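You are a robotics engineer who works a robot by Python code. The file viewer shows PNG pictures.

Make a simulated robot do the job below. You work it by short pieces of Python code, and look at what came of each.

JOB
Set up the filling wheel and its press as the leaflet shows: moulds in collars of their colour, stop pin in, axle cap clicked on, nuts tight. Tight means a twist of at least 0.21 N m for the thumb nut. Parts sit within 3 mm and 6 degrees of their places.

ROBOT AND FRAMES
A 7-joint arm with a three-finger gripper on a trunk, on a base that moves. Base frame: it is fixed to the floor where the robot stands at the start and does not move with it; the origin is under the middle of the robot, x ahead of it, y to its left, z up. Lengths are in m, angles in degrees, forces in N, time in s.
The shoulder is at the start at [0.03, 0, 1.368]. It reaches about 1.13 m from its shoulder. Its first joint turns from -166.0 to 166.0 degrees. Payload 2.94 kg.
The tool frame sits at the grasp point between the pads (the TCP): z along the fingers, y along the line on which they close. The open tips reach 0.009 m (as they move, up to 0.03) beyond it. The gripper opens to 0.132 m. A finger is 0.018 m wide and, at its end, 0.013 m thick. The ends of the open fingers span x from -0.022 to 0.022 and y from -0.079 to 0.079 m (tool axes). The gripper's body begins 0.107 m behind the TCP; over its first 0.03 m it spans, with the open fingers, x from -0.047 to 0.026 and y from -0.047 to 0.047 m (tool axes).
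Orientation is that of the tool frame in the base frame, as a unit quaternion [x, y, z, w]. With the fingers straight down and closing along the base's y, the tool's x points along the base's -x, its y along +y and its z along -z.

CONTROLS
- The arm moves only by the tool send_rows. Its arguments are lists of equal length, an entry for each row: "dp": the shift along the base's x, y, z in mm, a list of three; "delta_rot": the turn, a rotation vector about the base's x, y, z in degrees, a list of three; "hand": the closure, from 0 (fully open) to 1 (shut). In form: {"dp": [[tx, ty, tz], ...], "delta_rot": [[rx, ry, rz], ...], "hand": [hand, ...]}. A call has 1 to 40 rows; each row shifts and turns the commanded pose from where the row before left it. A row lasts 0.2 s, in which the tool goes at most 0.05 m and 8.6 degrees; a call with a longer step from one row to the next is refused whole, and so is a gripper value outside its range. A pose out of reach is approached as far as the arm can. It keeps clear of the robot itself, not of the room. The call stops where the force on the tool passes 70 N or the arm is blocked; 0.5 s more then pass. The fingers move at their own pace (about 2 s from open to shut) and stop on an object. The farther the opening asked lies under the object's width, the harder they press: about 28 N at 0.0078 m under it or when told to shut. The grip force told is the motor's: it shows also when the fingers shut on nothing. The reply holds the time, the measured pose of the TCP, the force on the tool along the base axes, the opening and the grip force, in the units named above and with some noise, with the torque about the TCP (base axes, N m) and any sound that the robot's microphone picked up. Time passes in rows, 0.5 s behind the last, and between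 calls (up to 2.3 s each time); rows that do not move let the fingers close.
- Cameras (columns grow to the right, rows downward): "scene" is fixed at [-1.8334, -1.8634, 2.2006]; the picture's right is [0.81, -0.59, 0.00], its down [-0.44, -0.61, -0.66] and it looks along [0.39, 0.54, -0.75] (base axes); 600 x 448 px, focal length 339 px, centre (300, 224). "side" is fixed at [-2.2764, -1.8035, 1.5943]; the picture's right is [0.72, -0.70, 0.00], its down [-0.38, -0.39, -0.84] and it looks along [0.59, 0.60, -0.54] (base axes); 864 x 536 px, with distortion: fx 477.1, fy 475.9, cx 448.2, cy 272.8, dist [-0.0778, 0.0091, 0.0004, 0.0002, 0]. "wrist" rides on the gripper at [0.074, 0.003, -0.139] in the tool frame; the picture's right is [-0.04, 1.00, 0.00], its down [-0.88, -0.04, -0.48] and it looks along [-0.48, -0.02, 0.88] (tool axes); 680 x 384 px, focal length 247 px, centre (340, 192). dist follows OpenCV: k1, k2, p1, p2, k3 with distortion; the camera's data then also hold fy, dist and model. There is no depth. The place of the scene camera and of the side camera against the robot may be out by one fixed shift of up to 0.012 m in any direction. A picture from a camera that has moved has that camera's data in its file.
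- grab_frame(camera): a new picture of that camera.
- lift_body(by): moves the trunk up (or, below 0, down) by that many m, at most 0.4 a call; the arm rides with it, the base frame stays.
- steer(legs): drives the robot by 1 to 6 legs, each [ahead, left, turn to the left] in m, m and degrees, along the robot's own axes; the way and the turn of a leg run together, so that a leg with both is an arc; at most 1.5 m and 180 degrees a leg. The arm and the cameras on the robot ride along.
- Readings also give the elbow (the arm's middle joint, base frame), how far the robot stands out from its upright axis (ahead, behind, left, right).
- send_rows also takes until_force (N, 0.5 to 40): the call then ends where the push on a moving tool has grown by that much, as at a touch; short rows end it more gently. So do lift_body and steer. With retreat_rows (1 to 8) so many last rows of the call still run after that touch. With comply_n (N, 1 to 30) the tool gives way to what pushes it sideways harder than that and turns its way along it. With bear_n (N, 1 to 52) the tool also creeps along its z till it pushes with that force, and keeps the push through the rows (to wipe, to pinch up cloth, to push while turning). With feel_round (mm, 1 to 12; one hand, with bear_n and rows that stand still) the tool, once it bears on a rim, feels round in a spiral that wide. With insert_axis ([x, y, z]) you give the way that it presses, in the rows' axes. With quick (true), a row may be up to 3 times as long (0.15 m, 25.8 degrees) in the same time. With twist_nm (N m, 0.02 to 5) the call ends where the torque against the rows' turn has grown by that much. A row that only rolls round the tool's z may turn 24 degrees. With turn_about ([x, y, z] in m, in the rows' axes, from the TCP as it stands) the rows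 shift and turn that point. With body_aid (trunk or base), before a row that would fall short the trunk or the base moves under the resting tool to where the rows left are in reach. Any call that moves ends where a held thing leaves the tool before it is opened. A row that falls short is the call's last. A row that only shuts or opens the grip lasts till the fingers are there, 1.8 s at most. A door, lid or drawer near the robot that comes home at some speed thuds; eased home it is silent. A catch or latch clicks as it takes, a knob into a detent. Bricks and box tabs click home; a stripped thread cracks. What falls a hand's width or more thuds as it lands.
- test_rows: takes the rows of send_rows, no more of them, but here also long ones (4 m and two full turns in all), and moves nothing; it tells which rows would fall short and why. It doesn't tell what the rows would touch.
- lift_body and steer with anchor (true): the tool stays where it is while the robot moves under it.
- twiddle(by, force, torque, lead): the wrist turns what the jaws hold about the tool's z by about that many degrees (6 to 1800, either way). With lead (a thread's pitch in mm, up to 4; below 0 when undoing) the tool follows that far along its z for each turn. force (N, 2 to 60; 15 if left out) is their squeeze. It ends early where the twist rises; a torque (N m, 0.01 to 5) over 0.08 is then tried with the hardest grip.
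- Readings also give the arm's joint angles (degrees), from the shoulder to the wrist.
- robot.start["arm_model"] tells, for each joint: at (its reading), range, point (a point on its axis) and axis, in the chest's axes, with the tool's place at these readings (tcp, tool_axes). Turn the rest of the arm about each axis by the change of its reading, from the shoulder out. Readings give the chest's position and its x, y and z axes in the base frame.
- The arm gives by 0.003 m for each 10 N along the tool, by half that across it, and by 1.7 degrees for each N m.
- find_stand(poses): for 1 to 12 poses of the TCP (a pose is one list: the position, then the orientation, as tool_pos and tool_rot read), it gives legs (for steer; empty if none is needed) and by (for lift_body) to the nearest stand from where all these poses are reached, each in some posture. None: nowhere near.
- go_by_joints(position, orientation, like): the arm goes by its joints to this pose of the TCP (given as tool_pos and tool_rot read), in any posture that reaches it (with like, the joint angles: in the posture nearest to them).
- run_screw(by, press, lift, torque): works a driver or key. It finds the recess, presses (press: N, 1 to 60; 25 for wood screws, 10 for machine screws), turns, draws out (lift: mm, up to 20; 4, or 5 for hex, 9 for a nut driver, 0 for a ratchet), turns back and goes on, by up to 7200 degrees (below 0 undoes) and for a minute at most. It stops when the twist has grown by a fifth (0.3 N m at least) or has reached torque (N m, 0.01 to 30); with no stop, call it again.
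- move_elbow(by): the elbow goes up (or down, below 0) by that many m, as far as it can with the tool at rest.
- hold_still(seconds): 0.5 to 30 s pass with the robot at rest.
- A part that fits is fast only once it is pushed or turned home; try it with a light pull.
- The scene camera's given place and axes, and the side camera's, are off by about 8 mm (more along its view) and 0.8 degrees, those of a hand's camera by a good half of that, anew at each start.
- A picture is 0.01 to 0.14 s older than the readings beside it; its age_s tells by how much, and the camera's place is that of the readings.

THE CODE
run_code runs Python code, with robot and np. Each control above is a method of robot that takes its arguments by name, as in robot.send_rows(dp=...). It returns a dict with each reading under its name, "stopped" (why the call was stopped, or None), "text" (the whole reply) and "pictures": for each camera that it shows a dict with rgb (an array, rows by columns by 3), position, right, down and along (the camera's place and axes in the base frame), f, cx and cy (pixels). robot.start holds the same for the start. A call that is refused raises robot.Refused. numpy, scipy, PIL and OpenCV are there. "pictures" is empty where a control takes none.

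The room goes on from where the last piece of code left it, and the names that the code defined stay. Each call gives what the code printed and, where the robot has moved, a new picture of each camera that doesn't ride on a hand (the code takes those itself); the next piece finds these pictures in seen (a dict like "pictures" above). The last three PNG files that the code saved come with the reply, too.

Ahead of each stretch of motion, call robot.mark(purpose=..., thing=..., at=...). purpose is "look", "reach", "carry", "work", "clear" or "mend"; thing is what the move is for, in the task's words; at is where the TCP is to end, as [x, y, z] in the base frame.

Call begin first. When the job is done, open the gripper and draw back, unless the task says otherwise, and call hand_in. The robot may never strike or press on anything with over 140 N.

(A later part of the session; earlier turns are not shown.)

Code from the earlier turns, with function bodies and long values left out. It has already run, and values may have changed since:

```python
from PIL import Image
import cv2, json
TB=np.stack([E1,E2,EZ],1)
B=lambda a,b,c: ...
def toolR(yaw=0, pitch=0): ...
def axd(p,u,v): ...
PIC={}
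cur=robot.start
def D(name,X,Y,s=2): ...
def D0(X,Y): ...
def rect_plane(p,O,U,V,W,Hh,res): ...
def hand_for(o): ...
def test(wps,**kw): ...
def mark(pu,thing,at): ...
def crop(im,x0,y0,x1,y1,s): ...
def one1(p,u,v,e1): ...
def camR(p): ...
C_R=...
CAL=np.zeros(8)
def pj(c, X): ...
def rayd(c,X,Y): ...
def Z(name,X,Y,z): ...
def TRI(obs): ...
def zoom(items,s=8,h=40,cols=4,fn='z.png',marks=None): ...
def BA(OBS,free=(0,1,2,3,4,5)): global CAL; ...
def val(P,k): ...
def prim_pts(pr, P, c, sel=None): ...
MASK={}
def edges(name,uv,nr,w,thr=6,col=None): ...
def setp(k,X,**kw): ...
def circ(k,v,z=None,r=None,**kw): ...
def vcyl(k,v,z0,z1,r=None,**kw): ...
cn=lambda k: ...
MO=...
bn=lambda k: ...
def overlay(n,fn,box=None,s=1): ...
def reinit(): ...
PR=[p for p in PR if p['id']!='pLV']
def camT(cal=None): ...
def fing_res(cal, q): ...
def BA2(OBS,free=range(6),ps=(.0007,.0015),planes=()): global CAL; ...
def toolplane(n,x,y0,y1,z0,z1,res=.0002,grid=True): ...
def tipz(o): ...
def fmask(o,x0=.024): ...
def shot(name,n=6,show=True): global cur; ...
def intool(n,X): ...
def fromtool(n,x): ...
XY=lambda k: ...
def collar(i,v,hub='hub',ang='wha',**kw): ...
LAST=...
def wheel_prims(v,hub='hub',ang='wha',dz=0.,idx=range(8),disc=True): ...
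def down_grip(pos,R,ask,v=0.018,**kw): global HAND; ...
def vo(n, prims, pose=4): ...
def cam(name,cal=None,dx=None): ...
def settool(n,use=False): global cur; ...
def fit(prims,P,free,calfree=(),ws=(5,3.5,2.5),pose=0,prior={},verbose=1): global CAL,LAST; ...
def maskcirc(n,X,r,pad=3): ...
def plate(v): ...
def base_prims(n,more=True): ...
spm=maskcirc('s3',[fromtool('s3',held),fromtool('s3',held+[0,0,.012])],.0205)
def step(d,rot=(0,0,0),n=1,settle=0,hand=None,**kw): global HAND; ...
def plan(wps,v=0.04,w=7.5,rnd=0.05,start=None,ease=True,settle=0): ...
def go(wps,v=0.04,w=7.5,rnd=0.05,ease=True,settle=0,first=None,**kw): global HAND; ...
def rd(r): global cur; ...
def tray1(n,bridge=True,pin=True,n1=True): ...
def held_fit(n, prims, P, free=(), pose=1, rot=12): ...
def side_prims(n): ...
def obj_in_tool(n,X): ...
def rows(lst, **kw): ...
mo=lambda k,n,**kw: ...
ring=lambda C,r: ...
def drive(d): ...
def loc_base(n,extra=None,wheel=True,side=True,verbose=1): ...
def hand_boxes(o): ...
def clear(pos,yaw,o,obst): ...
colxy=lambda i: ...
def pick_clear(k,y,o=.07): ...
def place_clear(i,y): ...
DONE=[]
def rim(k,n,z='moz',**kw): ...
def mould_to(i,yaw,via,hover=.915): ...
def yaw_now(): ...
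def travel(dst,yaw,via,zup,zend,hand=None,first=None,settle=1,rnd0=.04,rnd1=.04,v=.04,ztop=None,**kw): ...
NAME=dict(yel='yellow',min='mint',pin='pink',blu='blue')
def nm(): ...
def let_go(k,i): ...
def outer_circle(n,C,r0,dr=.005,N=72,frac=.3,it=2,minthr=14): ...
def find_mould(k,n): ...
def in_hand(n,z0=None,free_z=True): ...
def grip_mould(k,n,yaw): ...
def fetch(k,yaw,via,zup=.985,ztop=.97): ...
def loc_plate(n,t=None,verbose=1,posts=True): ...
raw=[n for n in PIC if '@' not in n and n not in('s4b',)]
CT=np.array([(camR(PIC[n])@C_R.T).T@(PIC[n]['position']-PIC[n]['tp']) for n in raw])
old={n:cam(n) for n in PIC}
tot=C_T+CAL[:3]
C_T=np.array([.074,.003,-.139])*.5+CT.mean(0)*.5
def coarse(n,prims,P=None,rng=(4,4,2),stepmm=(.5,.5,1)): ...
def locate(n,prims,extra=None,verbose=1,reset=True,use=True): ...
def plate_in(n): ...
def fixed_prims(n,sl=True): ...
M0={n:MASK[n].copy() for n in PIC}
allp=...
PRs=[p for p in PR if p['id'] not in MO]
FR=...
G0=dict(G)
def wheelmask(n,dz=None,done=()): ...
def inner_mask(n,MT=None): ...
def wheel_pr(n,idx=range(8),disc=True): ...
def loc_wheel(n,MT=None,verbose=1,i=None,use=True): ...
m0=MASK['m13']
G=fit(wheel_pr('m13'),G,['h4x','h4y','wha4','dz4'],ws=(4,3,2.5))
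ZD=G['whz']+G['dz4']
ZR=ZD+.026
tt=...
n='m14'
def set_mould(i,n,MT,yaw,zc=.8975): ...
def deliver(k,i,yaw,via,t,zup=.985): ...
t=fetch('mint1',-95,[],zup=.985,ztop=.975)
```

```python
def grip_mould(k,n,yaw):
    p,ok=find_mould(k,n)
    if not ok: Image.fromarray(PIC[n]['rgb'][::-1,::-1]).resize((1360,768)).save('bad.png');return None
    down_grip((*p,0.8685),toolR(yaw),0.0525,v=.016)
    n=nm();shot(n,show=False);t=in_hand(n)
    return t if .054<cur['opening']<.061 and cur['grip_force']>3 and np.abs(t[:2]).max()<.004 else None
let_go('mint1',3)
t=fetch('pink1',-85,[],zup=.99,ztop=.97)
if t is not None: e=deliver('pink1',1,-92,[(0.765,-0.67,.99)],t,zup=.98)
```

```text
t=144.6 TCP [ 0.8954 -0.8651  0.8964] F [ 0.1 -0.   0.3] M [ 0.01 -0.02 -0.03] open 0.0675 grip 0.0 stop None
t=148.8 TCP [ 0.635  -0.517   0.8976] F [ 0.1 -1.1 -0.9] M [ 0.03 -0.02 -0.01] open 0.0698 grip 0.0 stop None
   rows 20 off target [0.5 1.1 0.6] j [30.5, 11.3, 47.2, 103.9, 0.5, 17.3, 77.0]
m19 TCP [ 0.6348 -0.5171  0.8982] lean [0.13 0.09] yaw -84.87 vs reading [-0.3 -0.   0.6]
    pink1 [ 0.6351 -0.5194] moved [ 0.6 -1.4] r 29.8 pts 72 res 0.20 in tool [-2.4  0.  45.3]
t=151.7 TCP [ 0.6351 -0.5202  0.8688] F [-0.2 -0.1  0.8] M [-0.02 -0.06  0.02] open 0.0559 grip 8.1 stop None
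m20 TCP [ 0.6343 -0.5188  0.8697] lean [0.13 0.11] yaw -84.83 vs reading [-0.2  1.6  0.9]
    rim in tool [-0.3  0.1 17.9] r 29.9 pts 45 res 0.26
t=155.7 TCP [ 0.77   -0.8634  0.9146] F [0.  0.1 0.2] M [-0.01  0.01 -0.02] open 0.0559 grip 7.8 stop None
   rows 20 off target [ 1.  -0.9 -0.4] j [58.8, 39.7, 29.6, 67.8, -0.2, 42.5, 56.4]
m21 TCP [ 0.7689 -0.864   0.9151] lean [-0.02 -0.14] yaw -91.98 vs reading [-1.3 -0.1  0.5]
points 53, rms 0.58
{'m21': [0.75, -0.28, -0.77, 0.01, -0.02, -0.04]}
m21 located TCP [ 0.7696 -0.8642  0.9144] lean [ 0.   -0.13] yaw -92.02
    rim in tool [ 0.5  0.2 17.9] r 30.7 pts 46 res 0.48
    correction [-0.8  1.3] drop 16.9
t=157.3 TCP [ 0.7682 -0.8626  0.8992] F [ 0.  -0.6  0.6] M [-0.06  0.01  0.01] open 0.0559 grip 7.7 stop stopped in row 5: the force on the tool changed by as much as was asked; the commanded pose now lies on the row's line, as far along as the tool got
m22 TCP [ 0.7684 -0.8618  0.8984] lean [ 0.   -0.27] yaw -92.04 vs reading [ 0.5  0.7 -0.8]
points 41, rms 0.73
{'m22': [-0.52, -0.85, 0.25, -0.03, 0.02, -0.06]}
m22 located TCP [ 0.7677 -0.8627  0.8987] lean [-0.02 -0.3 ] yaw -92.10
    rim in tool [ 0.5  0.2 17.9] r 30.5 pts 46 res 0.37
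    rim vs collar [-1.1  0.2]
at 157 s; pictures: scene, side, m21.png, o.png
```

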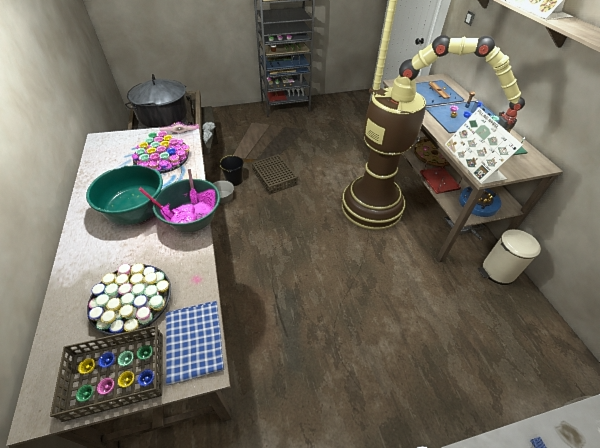

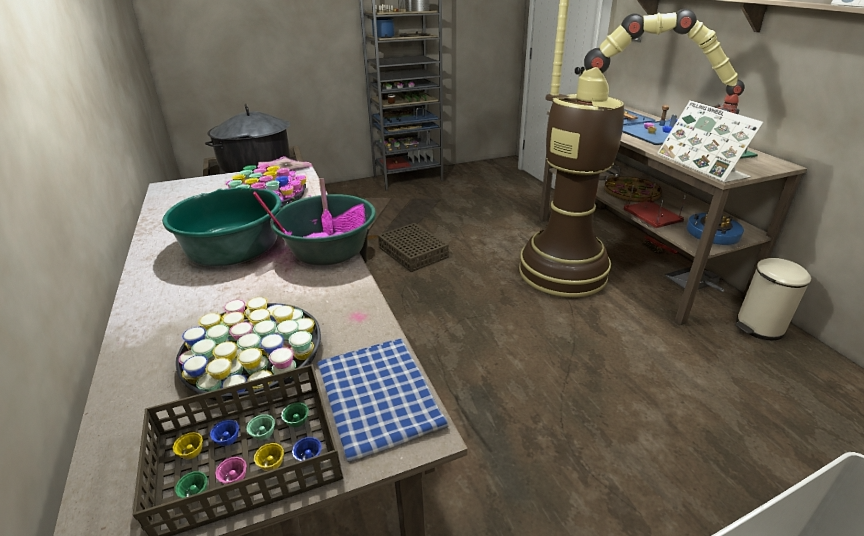

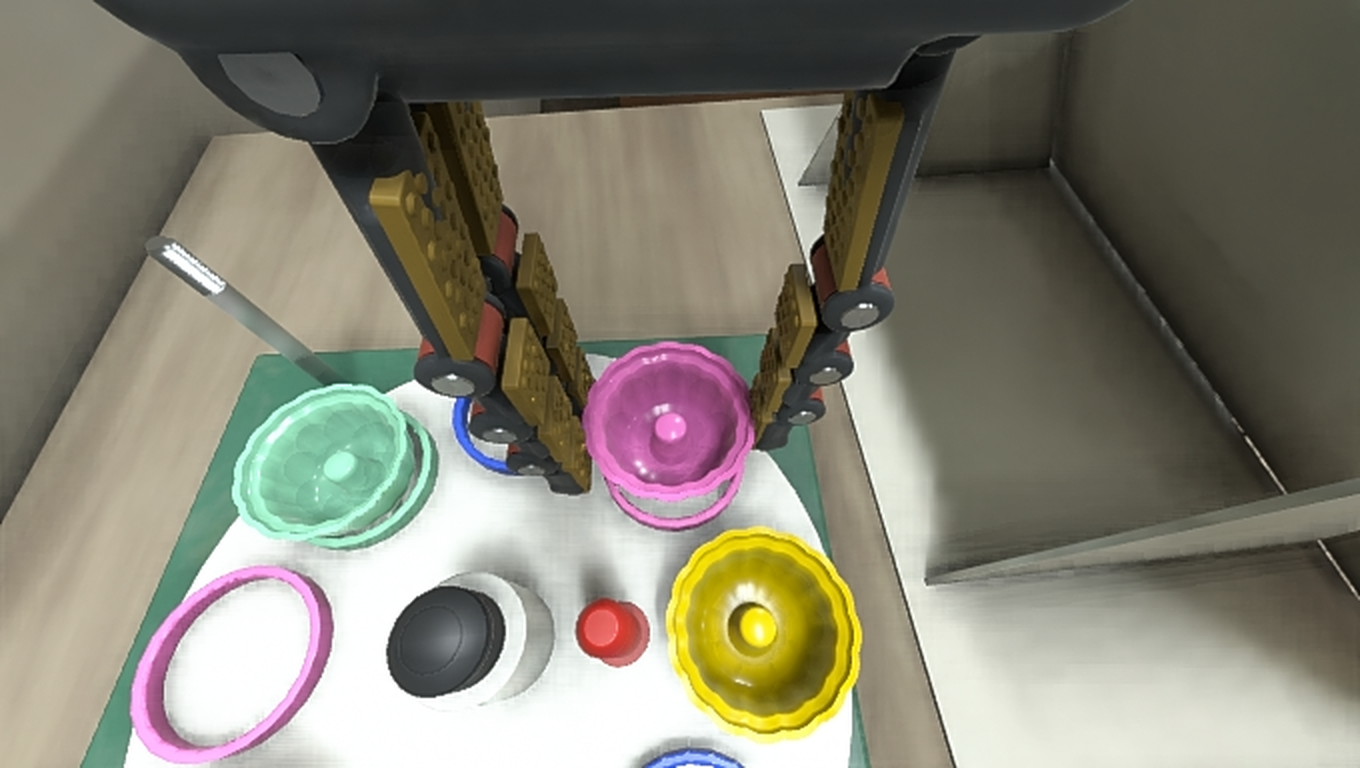

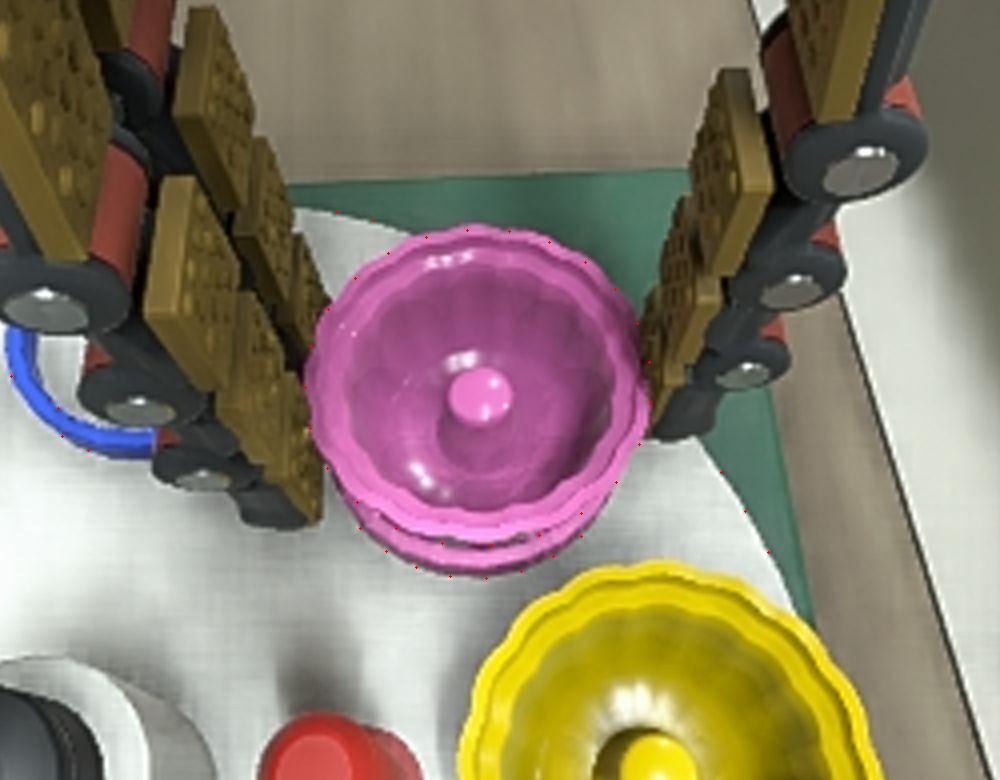

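```python
def loc_wheel(n,MT=None,verbose=1,i=None,use=True): locate(n,wheel_pr(n),inner_mask(n,MT),verbose,use=use)
def check_moulds(n,idx):
    for j in idx:
        try:
            new,r,m,res=outer_circle(n,(*colxy(j),ZR),.0298,dr=.003);print('    mould',j,'off',((new-colxy(j))*1000).round(1),'r %.1f pts %d res %.2f'%(r*1000,m,res))
        except Exception as ex: print('    mould',j,'not seen')
loc_wheel('m21',t,use=False);check_moulds('m21',[0,3]);print(ZD,ZR)
let_go('pink1',1)
t=fetch('blue1',-90,[],zup=.985,ztop=.975)
if t is not None: e=deliver('blue1',7,-90,[],t,zup=.975)
```

```text
points 97, rms 0.55
{'m21': [0.84, -0.36, -1.04, 0.0, 0.0, -0.08]}
    mould 0 off [1.1 0.8] r 29.8 pts 72 res 0.28
    mould 3 off [1.7 0.2] r 30.1 pts 72 res 0.26
0.8552307740957813 0.8812307740957813
t=158.3 TCP [ 0.7685 -0.8629  0.8992] F [ 0.  -0.   0.6] M [ 0.02 -0.05 -0.02] open 0.0683 grip 0.0 stop None
t=162.5 TCP [ 0.8279 -0.4345  0.8966] F [-0.1 -0.3  0.6] M [-0.   -0.02  0.02] open 0.0705 grip 0.1 stop None
   rows 20 off target [ 1.6  1.  -0.4] j [20.4, 31.8, 35.6, 78.3, 0.5, 33.8, 92.3]
m23 TCP [ 0.8266 -0.4346  0.8974] lean [0.1  0.25] yaw -90.19 vs reading [-1.1  0.4  0.8]
    blue1 [ 0.8268 -0.4348] moved [0.6 0.8] r 29.0 pts 72 res 0.46 in tool [-0.4  0.1 44.6]
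t=165.0 TCP [ 0.8275 -0.4336  0.8679] F [ 0.1  0.  -0.2] M [ 0.01 -0.02 -0.01] open 0.0572 grip 11.2 stop None
m24 TCP [ 0.8268 -0.4336  0.8689] lean [-0.18 -0.01] yaw -90.12 vs reading [-0.6  0.3  1. ]
    rim in tool [-1.5  0.2 17.1] r 29.9 pts 47 res 0.30
t=168.7 TCP [ 0.7711 -0.737   0.9144] F [ 0.2 -0.4 -0.3] M [0.01 0.02 0.  ] open 0.0572 grip 11.2 stop None
   rows 18 off target [-0.8 -0.7 -0.6] j [49.3, 31.2, 34.5, 77.9, 0.2, 36.1, 63.7]
m25 TCP [ 0.7709 -0.7377  0.9149] lean [ 0.1  -0.05] yaw -90.10 vs reading [-0.5 -0.6  0.5]
points 152, rms 0.73
{'m25': [1.34, -0.38, -0.41, -0.02, -0.0, -0.18]}
m25 located TCP [ 0.772  -0.7381  0.9145] lean [ 0.1  -0.06] yaw -90.28
    rim in tool [-1.8 -0.1 17.1] r 30.2 pts 47 res 0.35
    correction [-0.1  3.7] drop 17.0
t=170.5 TCP [ 0.7732 -0.7335  0.8974] F [ 0.1 -0.3  1.7] M [ 0.04 -0.02  0.  ] open 0.0572 grip 11.3 stop stopped in row 5: the force on the tool changed by as much as was asked; the commanded pose now lies on the row's line, as far along as the tool got
m26 TCP [ 0.771  -0.7333  0.8979] lean [0.02 0.08] yaw -90.01 vs reading [-2.   1.   0.5]
points 134, rms 0.92
{'m26': [1.42, -1.14, -1.24, 0.11, 0.07, -0.18]}
m26 located TCP [ 0.7721 -0.7342  0.8965] lean [-0.04  0.2 ] yaw -90.19
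    rim in tool [-0.2  0.4 17.1] r 31.2 pts 46 res 0.24
    rim vs collar [0.5 2. ]
at 170 s; pictures: scene, side, m25.png, o.png
```

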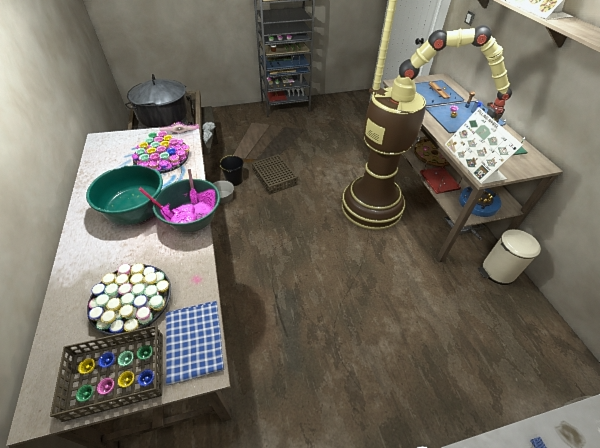

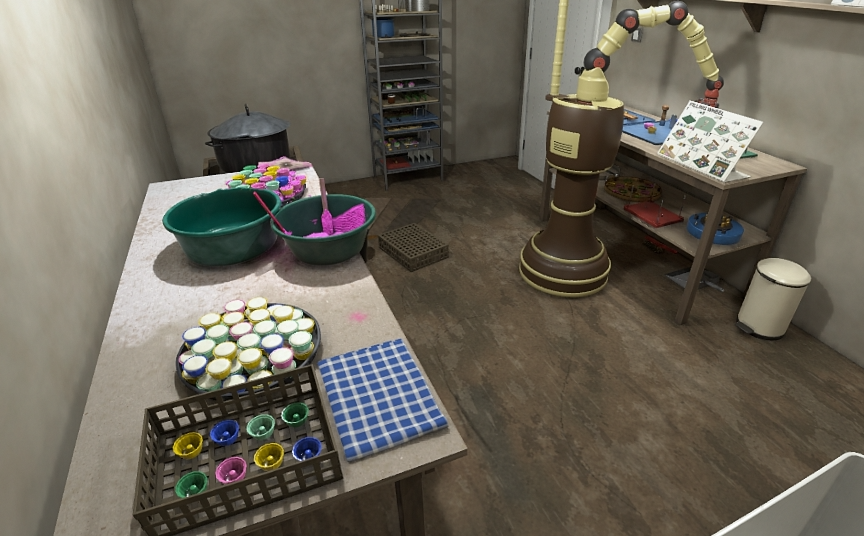

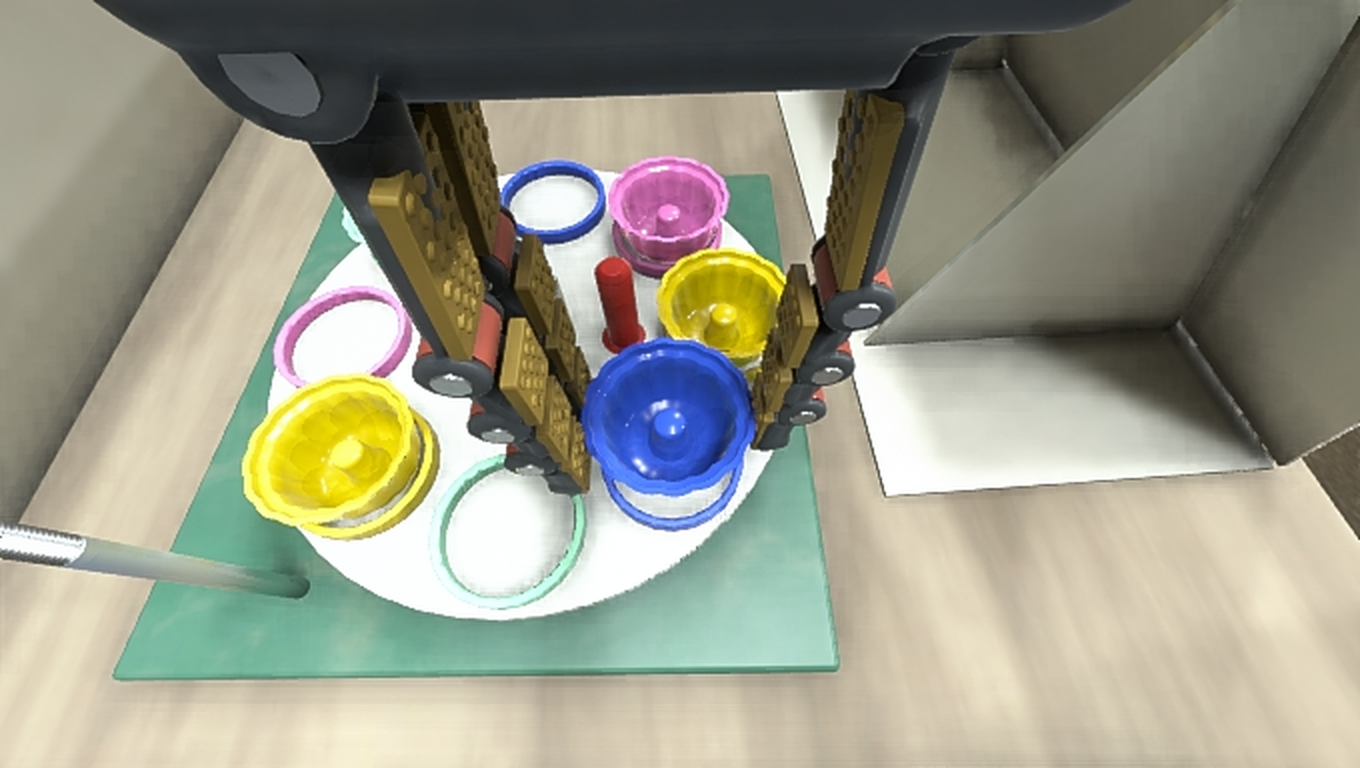

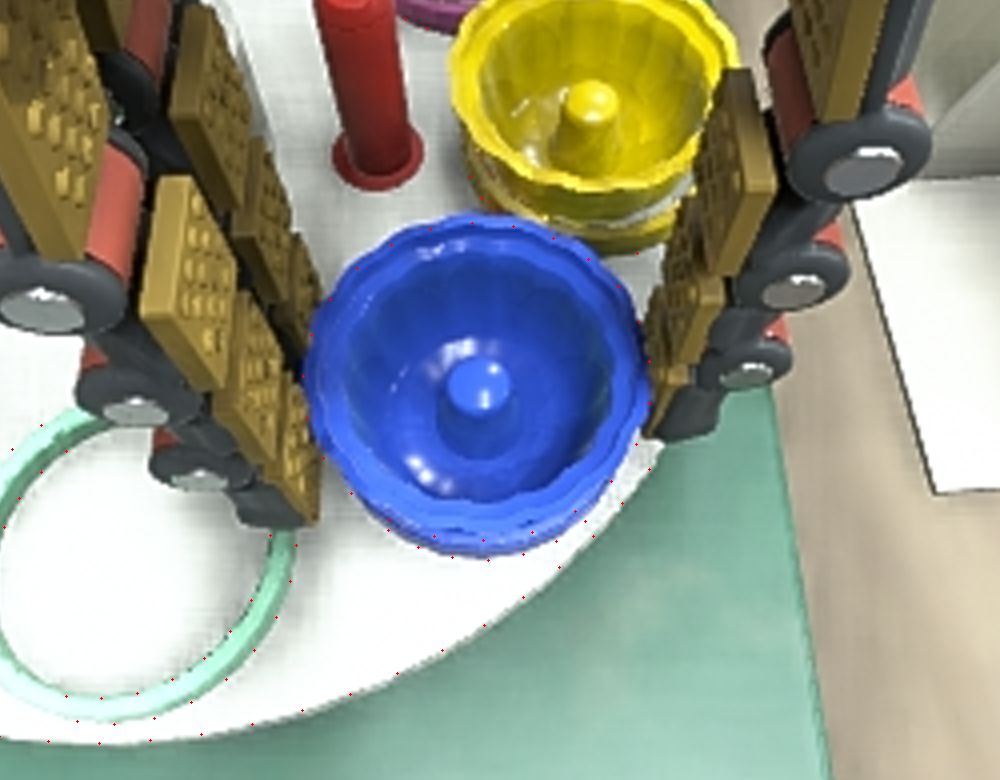

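```python
def set_mould(i,n,MT,yaw,zc=.8975):
    loc_wheel(n,MT,i=i);X=fromtool(n,MT+[0,0,.01]);in_hand(n,MT[2]);d=(colxy(i)-X[:2])*1000;h=(PIC[n]['TP'][2]-zc)*1000;print('    correction',d.round(1),'drop',h.round(1))
    assert np.abs(d).max()<6
    return rows([((d[0],d[1],-5),1),((0,0,-(h-5+2.5)),4)],until_force=2.5)
def deliver(k,i,yaw,via,t,zup=.985):
    th=NAME[k[:3]]+' mould';Rm=TB.T@toolR(yaw).as_matrix();c=colxy(i)-(Rm@t)[:2];mark('carry',th,(*c,0.898))
    travel(c,yaw,via,zup,.915,settle=2)
    n=nm();shot(n);r=set_mould(i,n,t,yaw)
    n=nm();shot(n,show=False);loc_wheel(n,t,i=i);e=(fromtool(n,t)[:2]-colxy(i))*1000;print('    rim vs collar',e.round(1))
    LAST[n].append(pj(cam(n),ring(fromtool(n,t),.0298)));overlay(n,'o.png',(430,230,930,620),2)
    return e
print((fromtool('m26',t)[:2]-colxy(7))*1000)
let_go('blue1',7)
t=fetch('pink2',-90,[],zup=.975,ztop=.965)
if t is not None: e=deliver('pink2',4,-90,[(0.84,-0.68,1.0)],t,zup=.995)
```

```text
[0.3329 0.6819]
t=171.2 TCP [ 0.7735 -0.7338  0.8975] F [-0.2  0.   0.3] M [-0.04  0.   -0.02] open 0.0679 grip 0.1 stop None
t=175.7 TCP [ 0.7706 -0.3393  0.8967] F [-0.8  0.3  0.2] M [-0.02 -0.01 -0.01] open 0.0701 grip 0.0 stop None
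   rows 18 off target [-0.2  0.1 -0.3] j [10.4, 26.6, 38.7, 84.7, -0.2, 29.6, 102.9]
m27 TCP [ 0.7689 -0.3393  0.8961] lean [ 0.14 -0.21] yaw -90.20 vs reading [-1.5  0.6 -0.6]
    pink2 [ 0.77   -0.3399] moved [-0.7 -0.4] r 29.8 pts 72 res 0.27 in tool [-0.4  1.  43.3]
t=178.1 TCP [ 0.7719 -0.3403  0.8693] F [-0.  -0.1  0.6] M [-0.02 -0.05  0.03] open 0.058 grip 14.3 stop None
m28 TCP [ 0.771  -0.3408  0.8703] lean [ 0.05 -0.21] yaw -89.63 vs reading [-0.9 -0.1  1. ]
    rim in tool [ 0.3  0.2 18.5] r 30.1 pts 48 res 0.25
t=183.4 TCP [ 0.9236 -0.8038  0.9138] F [0.2 0.1 0.3] M [ 0.03  0.01 -0.02] open 0.058 grip 13.6 stop None
   rows 23 off target [ 1.  -0.7 -1.2] j [48.8, 56.7, 19.3, 48.2, 0.3, 55.6, 64.1]
m29 TCP [ 0.9222 -0.8038  0.9128] lean [-0.05  0.16] yaw -90.02 vs reading [-1.3  0.5 -1. ]
points 81, rms 0.69
{'m29': [0.03, 0.38, 0.31, -0.03, 0.04, -0.17]}
m29 located TCP [ 0.9219 -0.8035  0.9131] lean [-0.09  0.12] yaw -90.19
    rim in tool [ 0.1 -0.3 18.5] r 30.3 pts 49 res 0.47
    correction [0.8 0.3] drop 15.6
t=185.1 TCP [ 0.9218 -0.8033  0.8977] F [-0.1  0.8  2. ] M [-0.01 -0.02  0.02] open 0.058 grip 13.7 stop stopped in row 5: the force on the tool changed by as much as was asked; the commanded pose now lies on the row's line, as far along as the tool got
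m30 TCP [ 0.9213 -0.8025  0.8993] lean [-0.1   0.29] yaw -90.12 vs reading [-0.2  0.9  1.6]
points 77, rms 0.51
{'m30': [0.96, -0.79, -0.74, -0.04, -0.05, -0.07]}
m30 located TCP [ 0.9223 -0.8034  0.8986] lean [-0.04  0.26] yaw -90.19
    rim vs collar [-0.4 -0.2]
at 185 s; pictures: scene, side, m29.png, o.png
```

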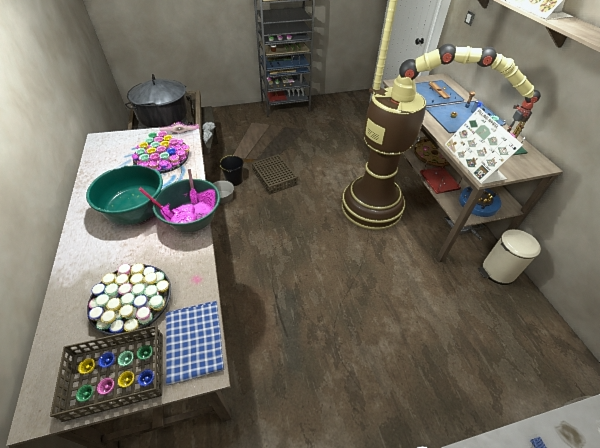

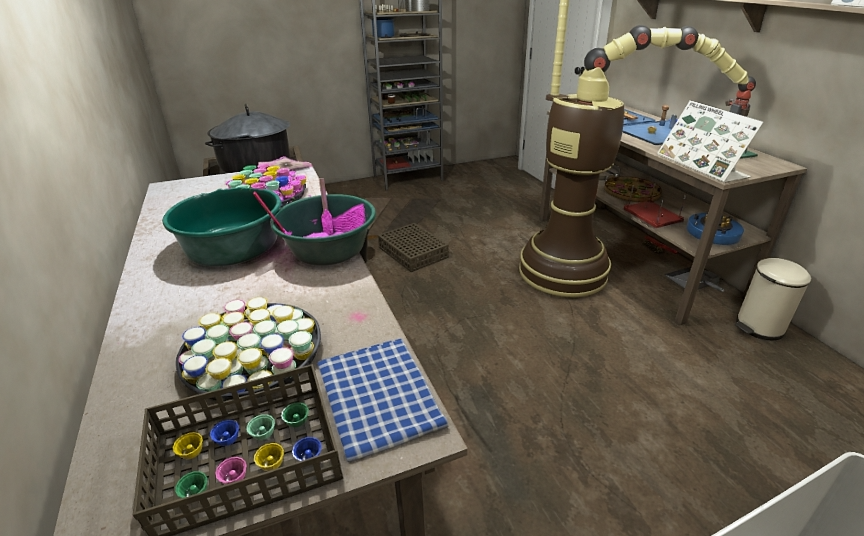

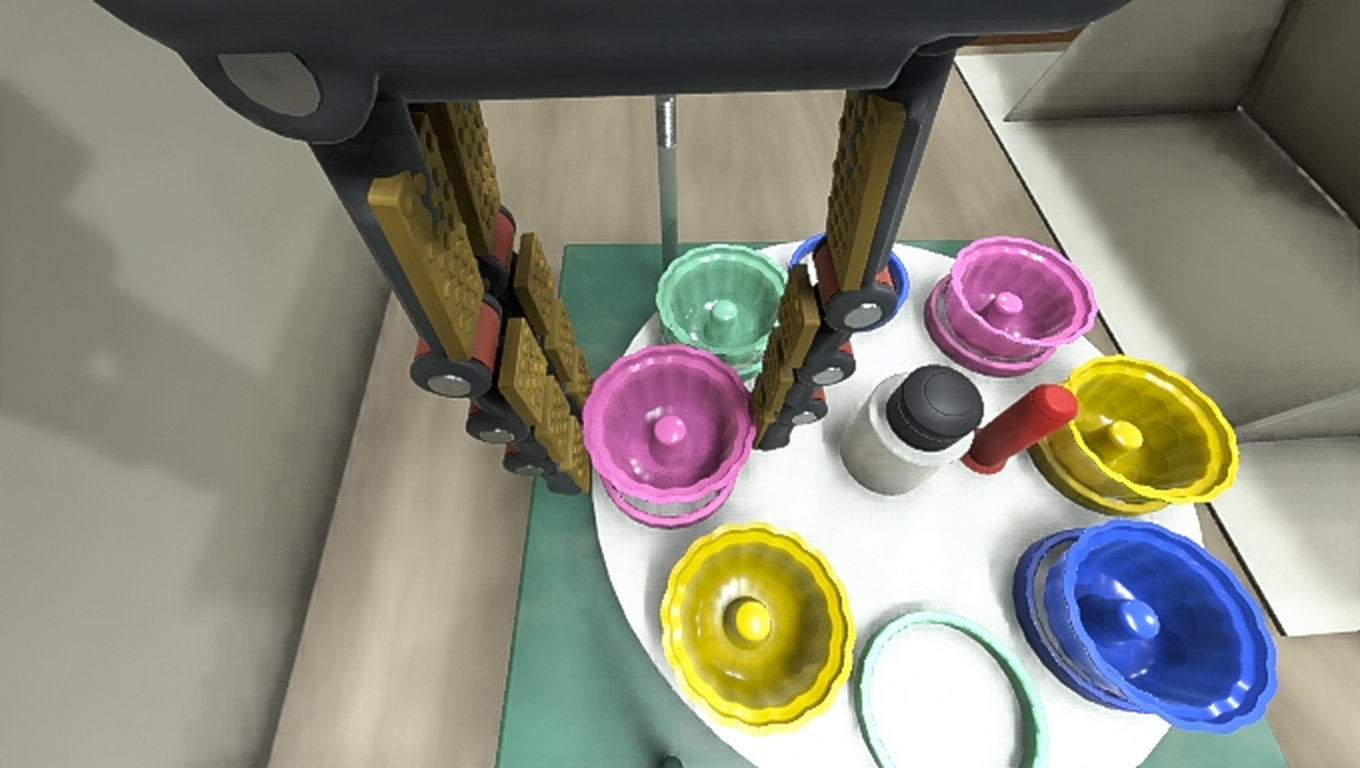

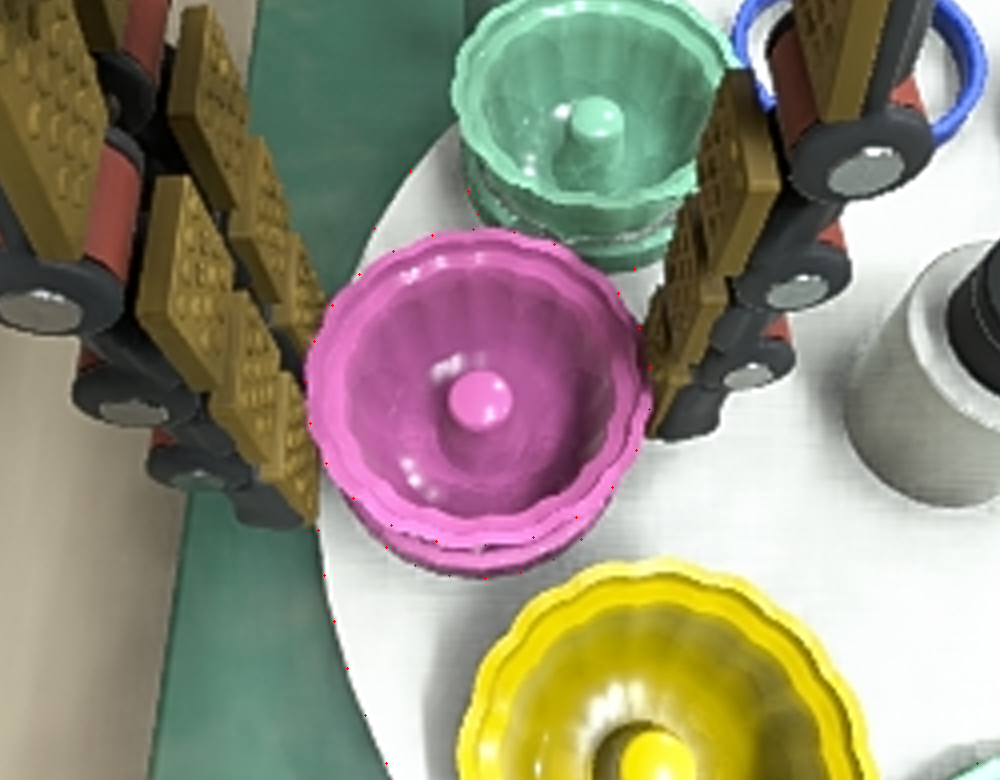

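```python
check_moulds('m29',[0,1,5,7])
let_go('pink2',4)
t=fetch('blue2',0,[],zup=1.005,ztop=1.0)
if t is not None: print(place_clear(2,-1));e=deliver('blue2',2,-1,[],t,zup=1.01)
```

```text
mould 0 off [-0.   0.4] r 29.9 pts 68 res 0.30
    mould 1 off [-2.1 -1.4] r 30.1 pts 72 res 0.35
    mould 5 off [-0.8 -0.4] r 29.8 pts 72 res 0.27
    mould 7 off [-0.8  1.4] r 30.3 pts 72 res 0.53
t=185.9 TCP [ 0.9229 -0.8026  0.898 ] F [ 0.2 -0.3  0.6] M [-0.02 -0.01 -0.01] open 0.0675 grip 0.0 stop None
t=190.6 TCP [ 0.9993 -0.3172  0.8968] F [-0.2  0.4 -0.1] M [-0.01  0.02 -0.03] open 0.0696 grip 0.0 stop None
   rows 22 off target [-0.5 -1.3 -0.2] j [12.5, 60.8, 17.6, 44.7, 0.3, 56.4, 10.1]
m31 TCP [ 0.9987 -0.316   0.8972] lean [0.11 0.34] yaw 0.21 vs reading [-0.2  1.3  0.4]
    blue2 [ 0.9964 -0.317 ] moved [-3.5 -1. ] r 29.7 pts 72 res 0.25 in tool [ 2.3 -1.2 44.4]
t=192.5 TCP [ 0.9995 -0.3177  0.8701] F [-0.4  0.1  0.5] M [ 0.01  0.   -0.02] open 0.0566 grip 9.4 stop None
m32 TCP [ 0.9983 -0.3163  0.8694] lean [-0.2  -0.05] yaw -0.15 vs reading [-0.6  1.7 -0.7]
    rim in tool [ 0.   0.3 17.6] r 29.9 pts 42 res 0.26
(np.float64(0.011684559483904053), 'm1', np.float64(0.10239718158503852))
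t=198.0 TCP [ 0.8308 -0.8929  0.9146] F [ 0.   0.1 -0.1] M [-0.01 -0.   -0.01] open 0.0566 grip 10.8 stop None
   rows 27 off target [-0.8 -2.5 -0.4] j [57.9, 50.1, 23.2, 56.0, -0.1, 50.3, -33.7]
m33 TCP [ 0.831  -0.8923  0.915 ] lean [ 0.04 -0.18] yaw -1.00 vs reading [0.3 0.5 0.4]
points 80, rms 0.46
{'m33': [-0.49, -0.22, -0.68, 0.01, 0.01, -0.11]}
m33 located TCP [ 0.8304 -0.8926  0.9143] lean [ 0.04 -0.17] yaw -1.11
    rim in tool [ 1.1  0.5 17.6] r 31.0 pts 46 res 0.24
    correction [1.1 2.4] drop 16.8
t=199.8 TCP [ 0.8315 -0.8895  0.899 ] F [-0.  -0.7  1.5] M [0.03 0.   0.02] open 0.0566 grip 10.9 stop stopped in row 5: the force on the tool changed by as much as was asked; the commanded pose now lies on the row's line, as far along as the tool got
m34 TCP [ 0.832  -0.8905  0.8986] lean [ 0.   -0.18] yaw -1.06 vs reading [ 0.1 -1.1 -0.4]
points 69, rms 0.75
{'m34': [-0.72, 0.89, -0.64, -0.09, 0.03, -0.01]}
m34 located TCP [ 0.8312 -0.8898  0.8979] lean [-0.02 -0.26] yaw -1.08
    rim vs collar [-0.4  0.5]
at 200 s; pictures: scene, side, m33.png, o.png
```

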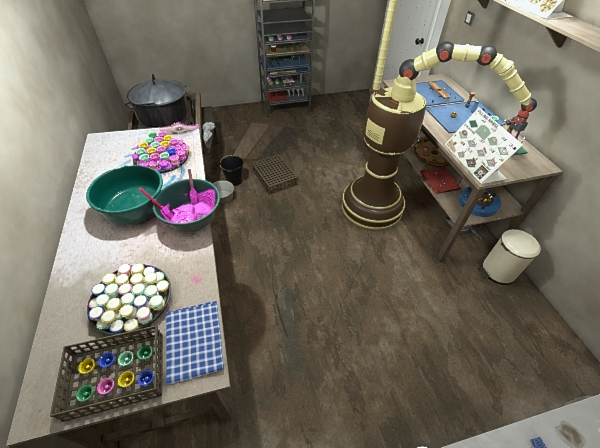

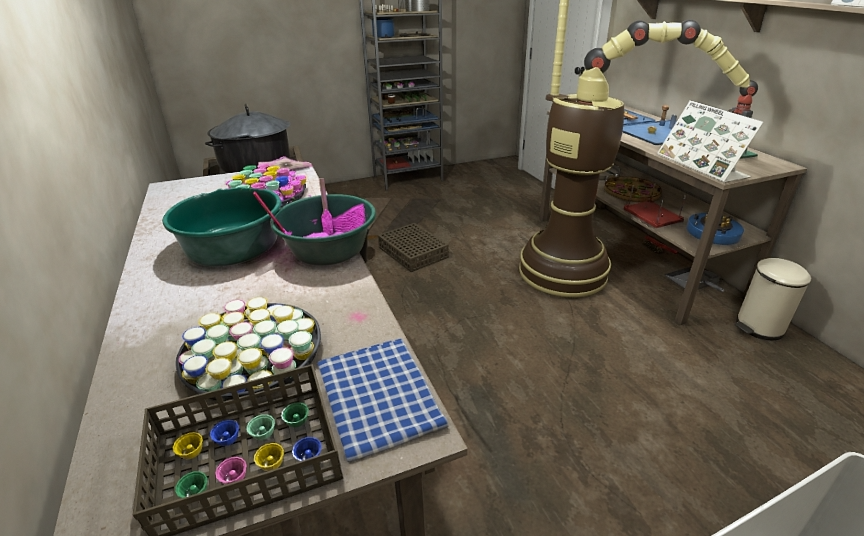

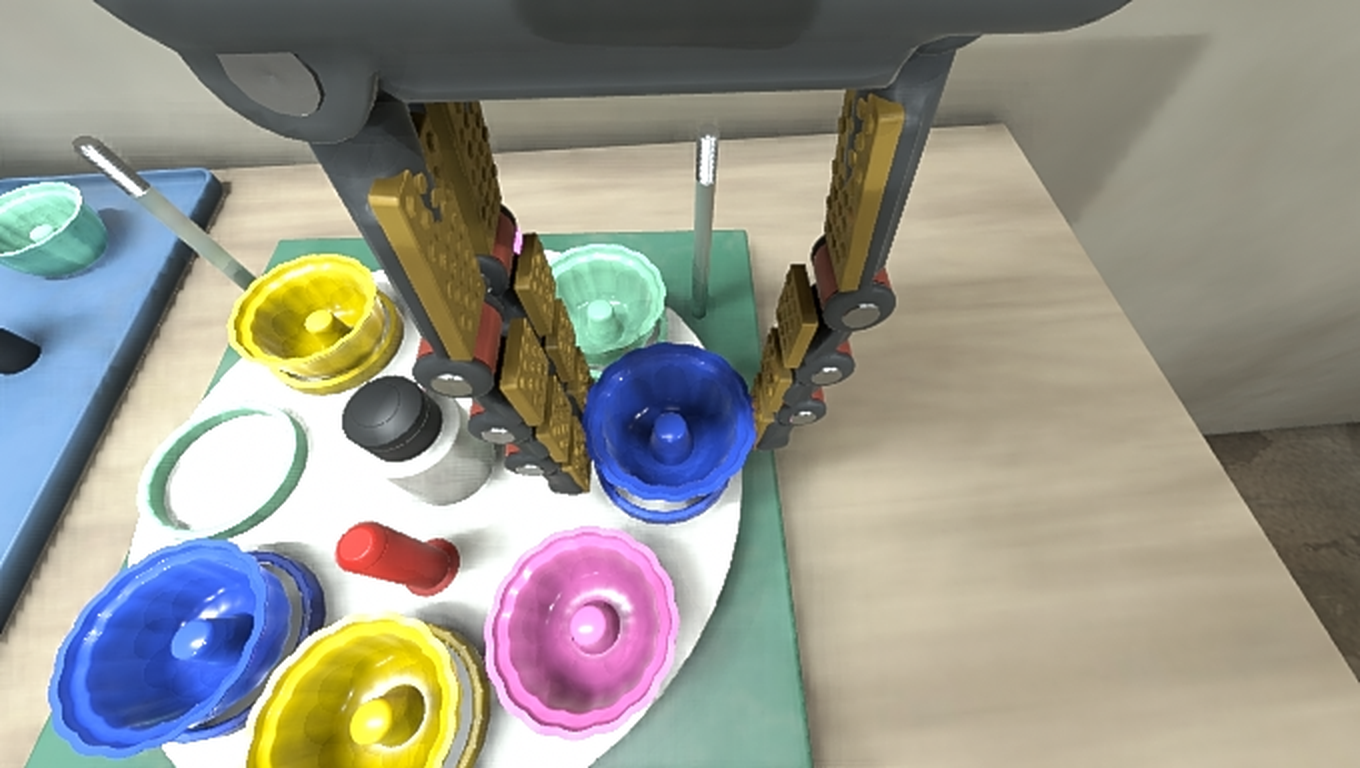

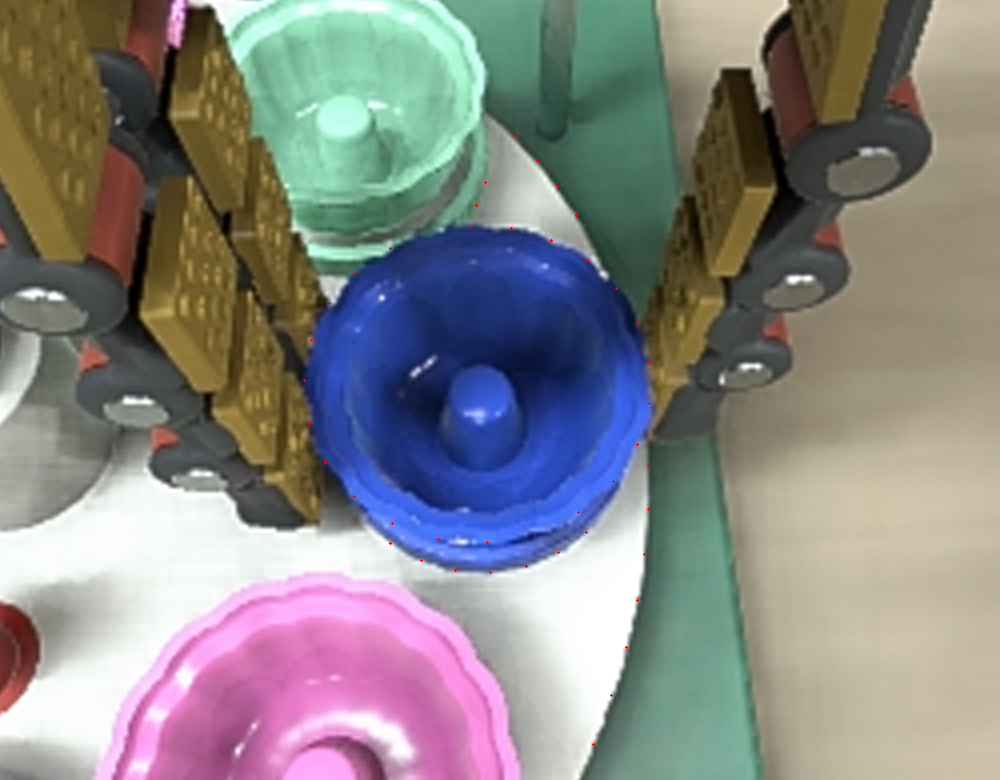

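```python
check_moulds('m33',[0,1,5,7]);check_moulds('m25',[1,5])
let_go('blue2',2)
t=fetch('mint2',0,[],zup=1.005,ztop=1.0)
if t is not None: print(place_clear(6,-2));e=deliver('mint2',6,-2,[],t,zup=1.005)
```

```text
mould 0 off [-0.2 -1.9] r 31.1 pts 58 res 0.38
    mould 1 off [-0.9  0.4] r 29.9 pts 72 res 0.32
    mould 5 off [0.7 0.8] r 30.1 pts 45 res 0.26
    mould 7 off [0.1 2.8] r 30.0 pts 72 res 0.34
    mould 1 off [-0.2 -2.1] r 30.2 pts 72 res 0.36
    mould 5 off [ 0.4 -0.8] r 30.0 pts 72 res 0.37
t=200.6 TCP [ 0.8317 -0.8896  0.8986] F [ 0.2 -0.   0.4] M [-0.01  0.03  0.01] open 0.0681 grip 0.1 stop None
t=204.8 TCP [ 0.9981 -0.5357  0.8972] F [ 0.  -0.5 -0.2] M [ 0.02 -0.01 -0.01] open 0.07 grip 0.0 stop None
   rows 20 off target [ 2.  -0.8  0.2] j [28.4, 58.4, 19.0, 47.7, 0.3, 54.5, -5.5]
m35 TCP [ 0.9968 -0.5354  0.8964] lean [-0.02  0.16] yaw 0.06 vs reading [-1.1  0.7 -0.8]
    mint2 [ 0.9935 -0.536 ] moved [-2.6 -1.1] r 29.8 pts 72 res 0.26 in tool [ 3.3 -0.7 43.6]
t=207.3 TCP [ 0.9936 -0.5352  0.8691] F [-0.2 -0.  -0.1] M [-0.02  0.02  0.01] open 0.0559 grip 7.8 stop None
m36 TCP [ 0.9919 -0.5349  0.869 ] lean [ 0.21 -0.22] yaw -0.04 vs reading [-1.5  0.9 -0.1]
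    rim in tool [-1.6  0.  17.2] r 30.0 pts 45 res 0.21
(np.float64(0.017210788087303835), 'hub', np.float64(0.1104577129578306))
t=210.8 TCP [ 0.8367 -0.7119  0.9136] F [ 0.2 -0.1 -0. ] M [-0.01  0.03  0.01] open 0.0559 grip 8.2 stop None
   rows 17 off target [ 2.8 -0.4 -1.4] j [44.9, 37.8, 30.5, 70.5, 0.1, 41.0, -20.3]
m37 TCP [ 0.8365 -0.7115  0.9157] lean [ 0.08 -0.  ] yaw -1.69 vs reading [-0.1  0.5  2.1]
points 72, rms 0.41
{'m37': [-0.04, -0.28, -1.11, 0.0, 0.01, -0.05]}
m37 located TCP [ 0.8364 -0.7119  0.9145] lean [0.07 0.  ] yaw -1.74
    rim in tool [-1.5 -0.1 17.2] r 30.2 pts 45 res 0.33
    correction [-2.5  0.3] drop 17.0
t=212.6 TCP [ 0.8331 -0.7114  0.8974] F [ 1.  -0.5  2. ] M [-0.03 -0.02  0.04] open 0.0559 grip 7.7 stop stopped in row 5: the force on the tool changed by as much as was asked; the commanded pose now lies on the row's line, as far along as the tool got
m38 TCP [ 0.8332 -0.7097  0.8969] lean [ 0.02 -0.01] yaw -1.63 vs reading [ 0.8  1.6 -0.5]
points 54, rms 0.72
{'m38': [0.61, -0.98, 0.26, 0.02, -0.02, -0.06]}
m38 located TCP [ 0.8338 -0.7107  0.8972] lean [0.05 0.01] yaw -1.69
    rim vs collar [-0.1  0.9]
at 213 s; pictures: scene, side, m37.png, o.png
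```

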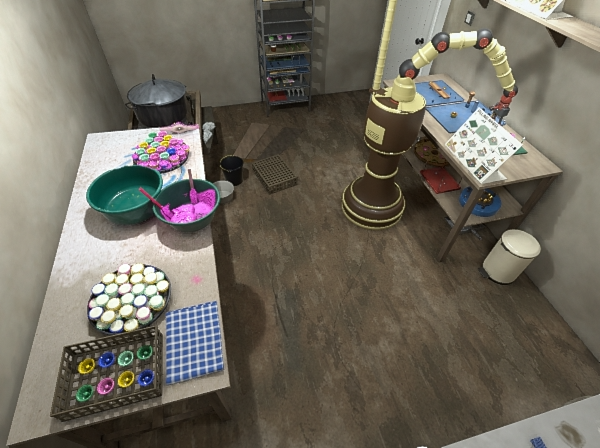

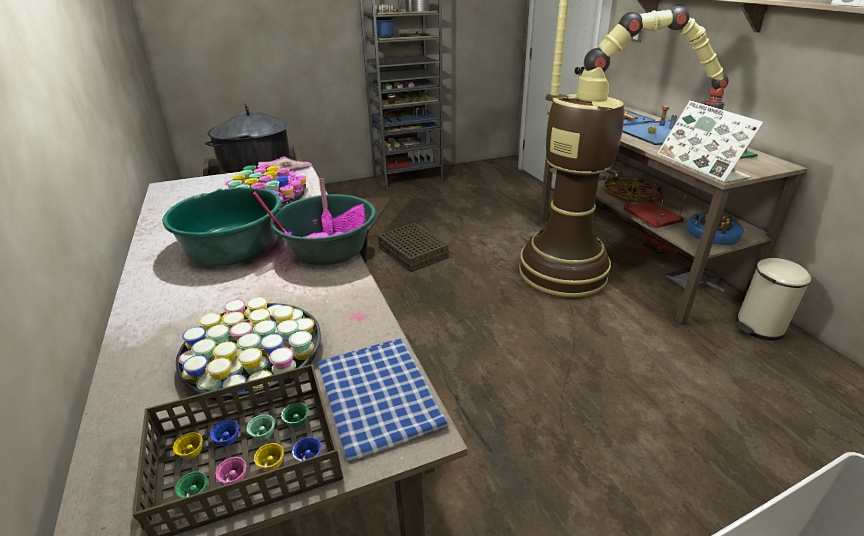

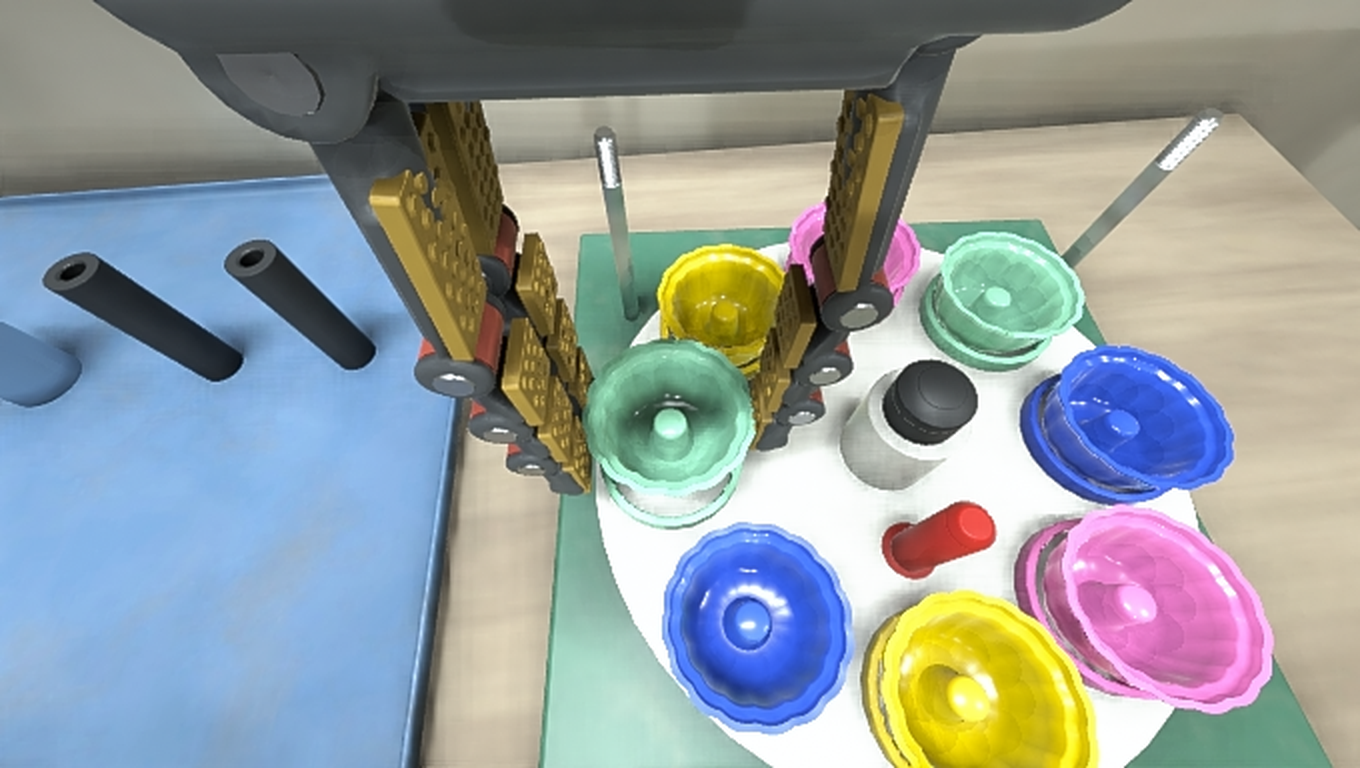

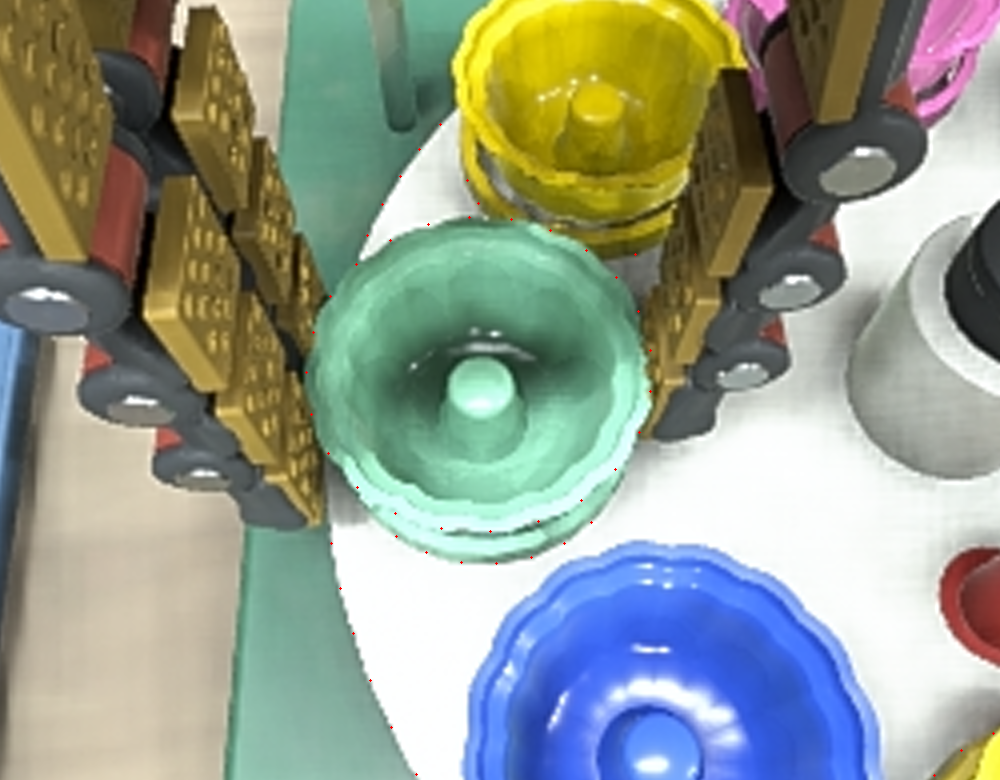

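```python
check_moulds('m37',[7,0,1,2,3])
let_go('mint2',6)
print('post tops',TRI({'m37':(604,133),'m33':(84,144),'m13':(659,545)}),TRI({'m37':(1210,115),'m33':(709,127),'m17':(622,205)}))
mark('reach','sleeve',(*XY('slB'),0.91))
travel(XY('slB'),0,[],.975,.942,hand=.033,ztop=.975,rnd0=.03,rnd1=.03,settle=2)
shot('v1')
```

```text
mould 7 off [0.1 1.5] r 29.7 pts 72 res 0.28
    mould 0 off [0.8 1.3] r 30.8 pts 61 res 0.49
    mould 1 off [-0.6 -1.4] r 30.1 pts 72 res 0.37
    mould 2 off [ 0.4 -0.8] r 30.4 pts 72 res 0.56
    mould 3 off [ 2.  -0.7] r 30.1 pts 72 res 0.35
t=213.9 TCP [ 0.8332 -0.7111  0.8971] F [-0.2  0.2  0.3] M [-0.04  0.03  0.  ] open 0.0681 grip 0.1 stop None
post tops [ 0.9257 -0.6953  0.9416] [ 0.9195 -0.9118  0.942 ]
t=216.5 TCP [ 0.919  -0.5452  0.9421] F [ 0.   0.4 -0.2] M [-0.   -0.02  0.  ] open 0.0333 grip 0.0 stop None
   rows 13 off target [ 1.2 -0.1  0.1] j [29.7, 41.0, 26.7, 65.0, 0.1, 46.9, -6.8]
v1 TCP [ 0.9167 -0.5449  0.9418] lean [ 0.13 -0.02] yaw 0.13 vs reading [-2.   1.2 -0.3]
at 217 s; pictures: scene, side, v1.png
```

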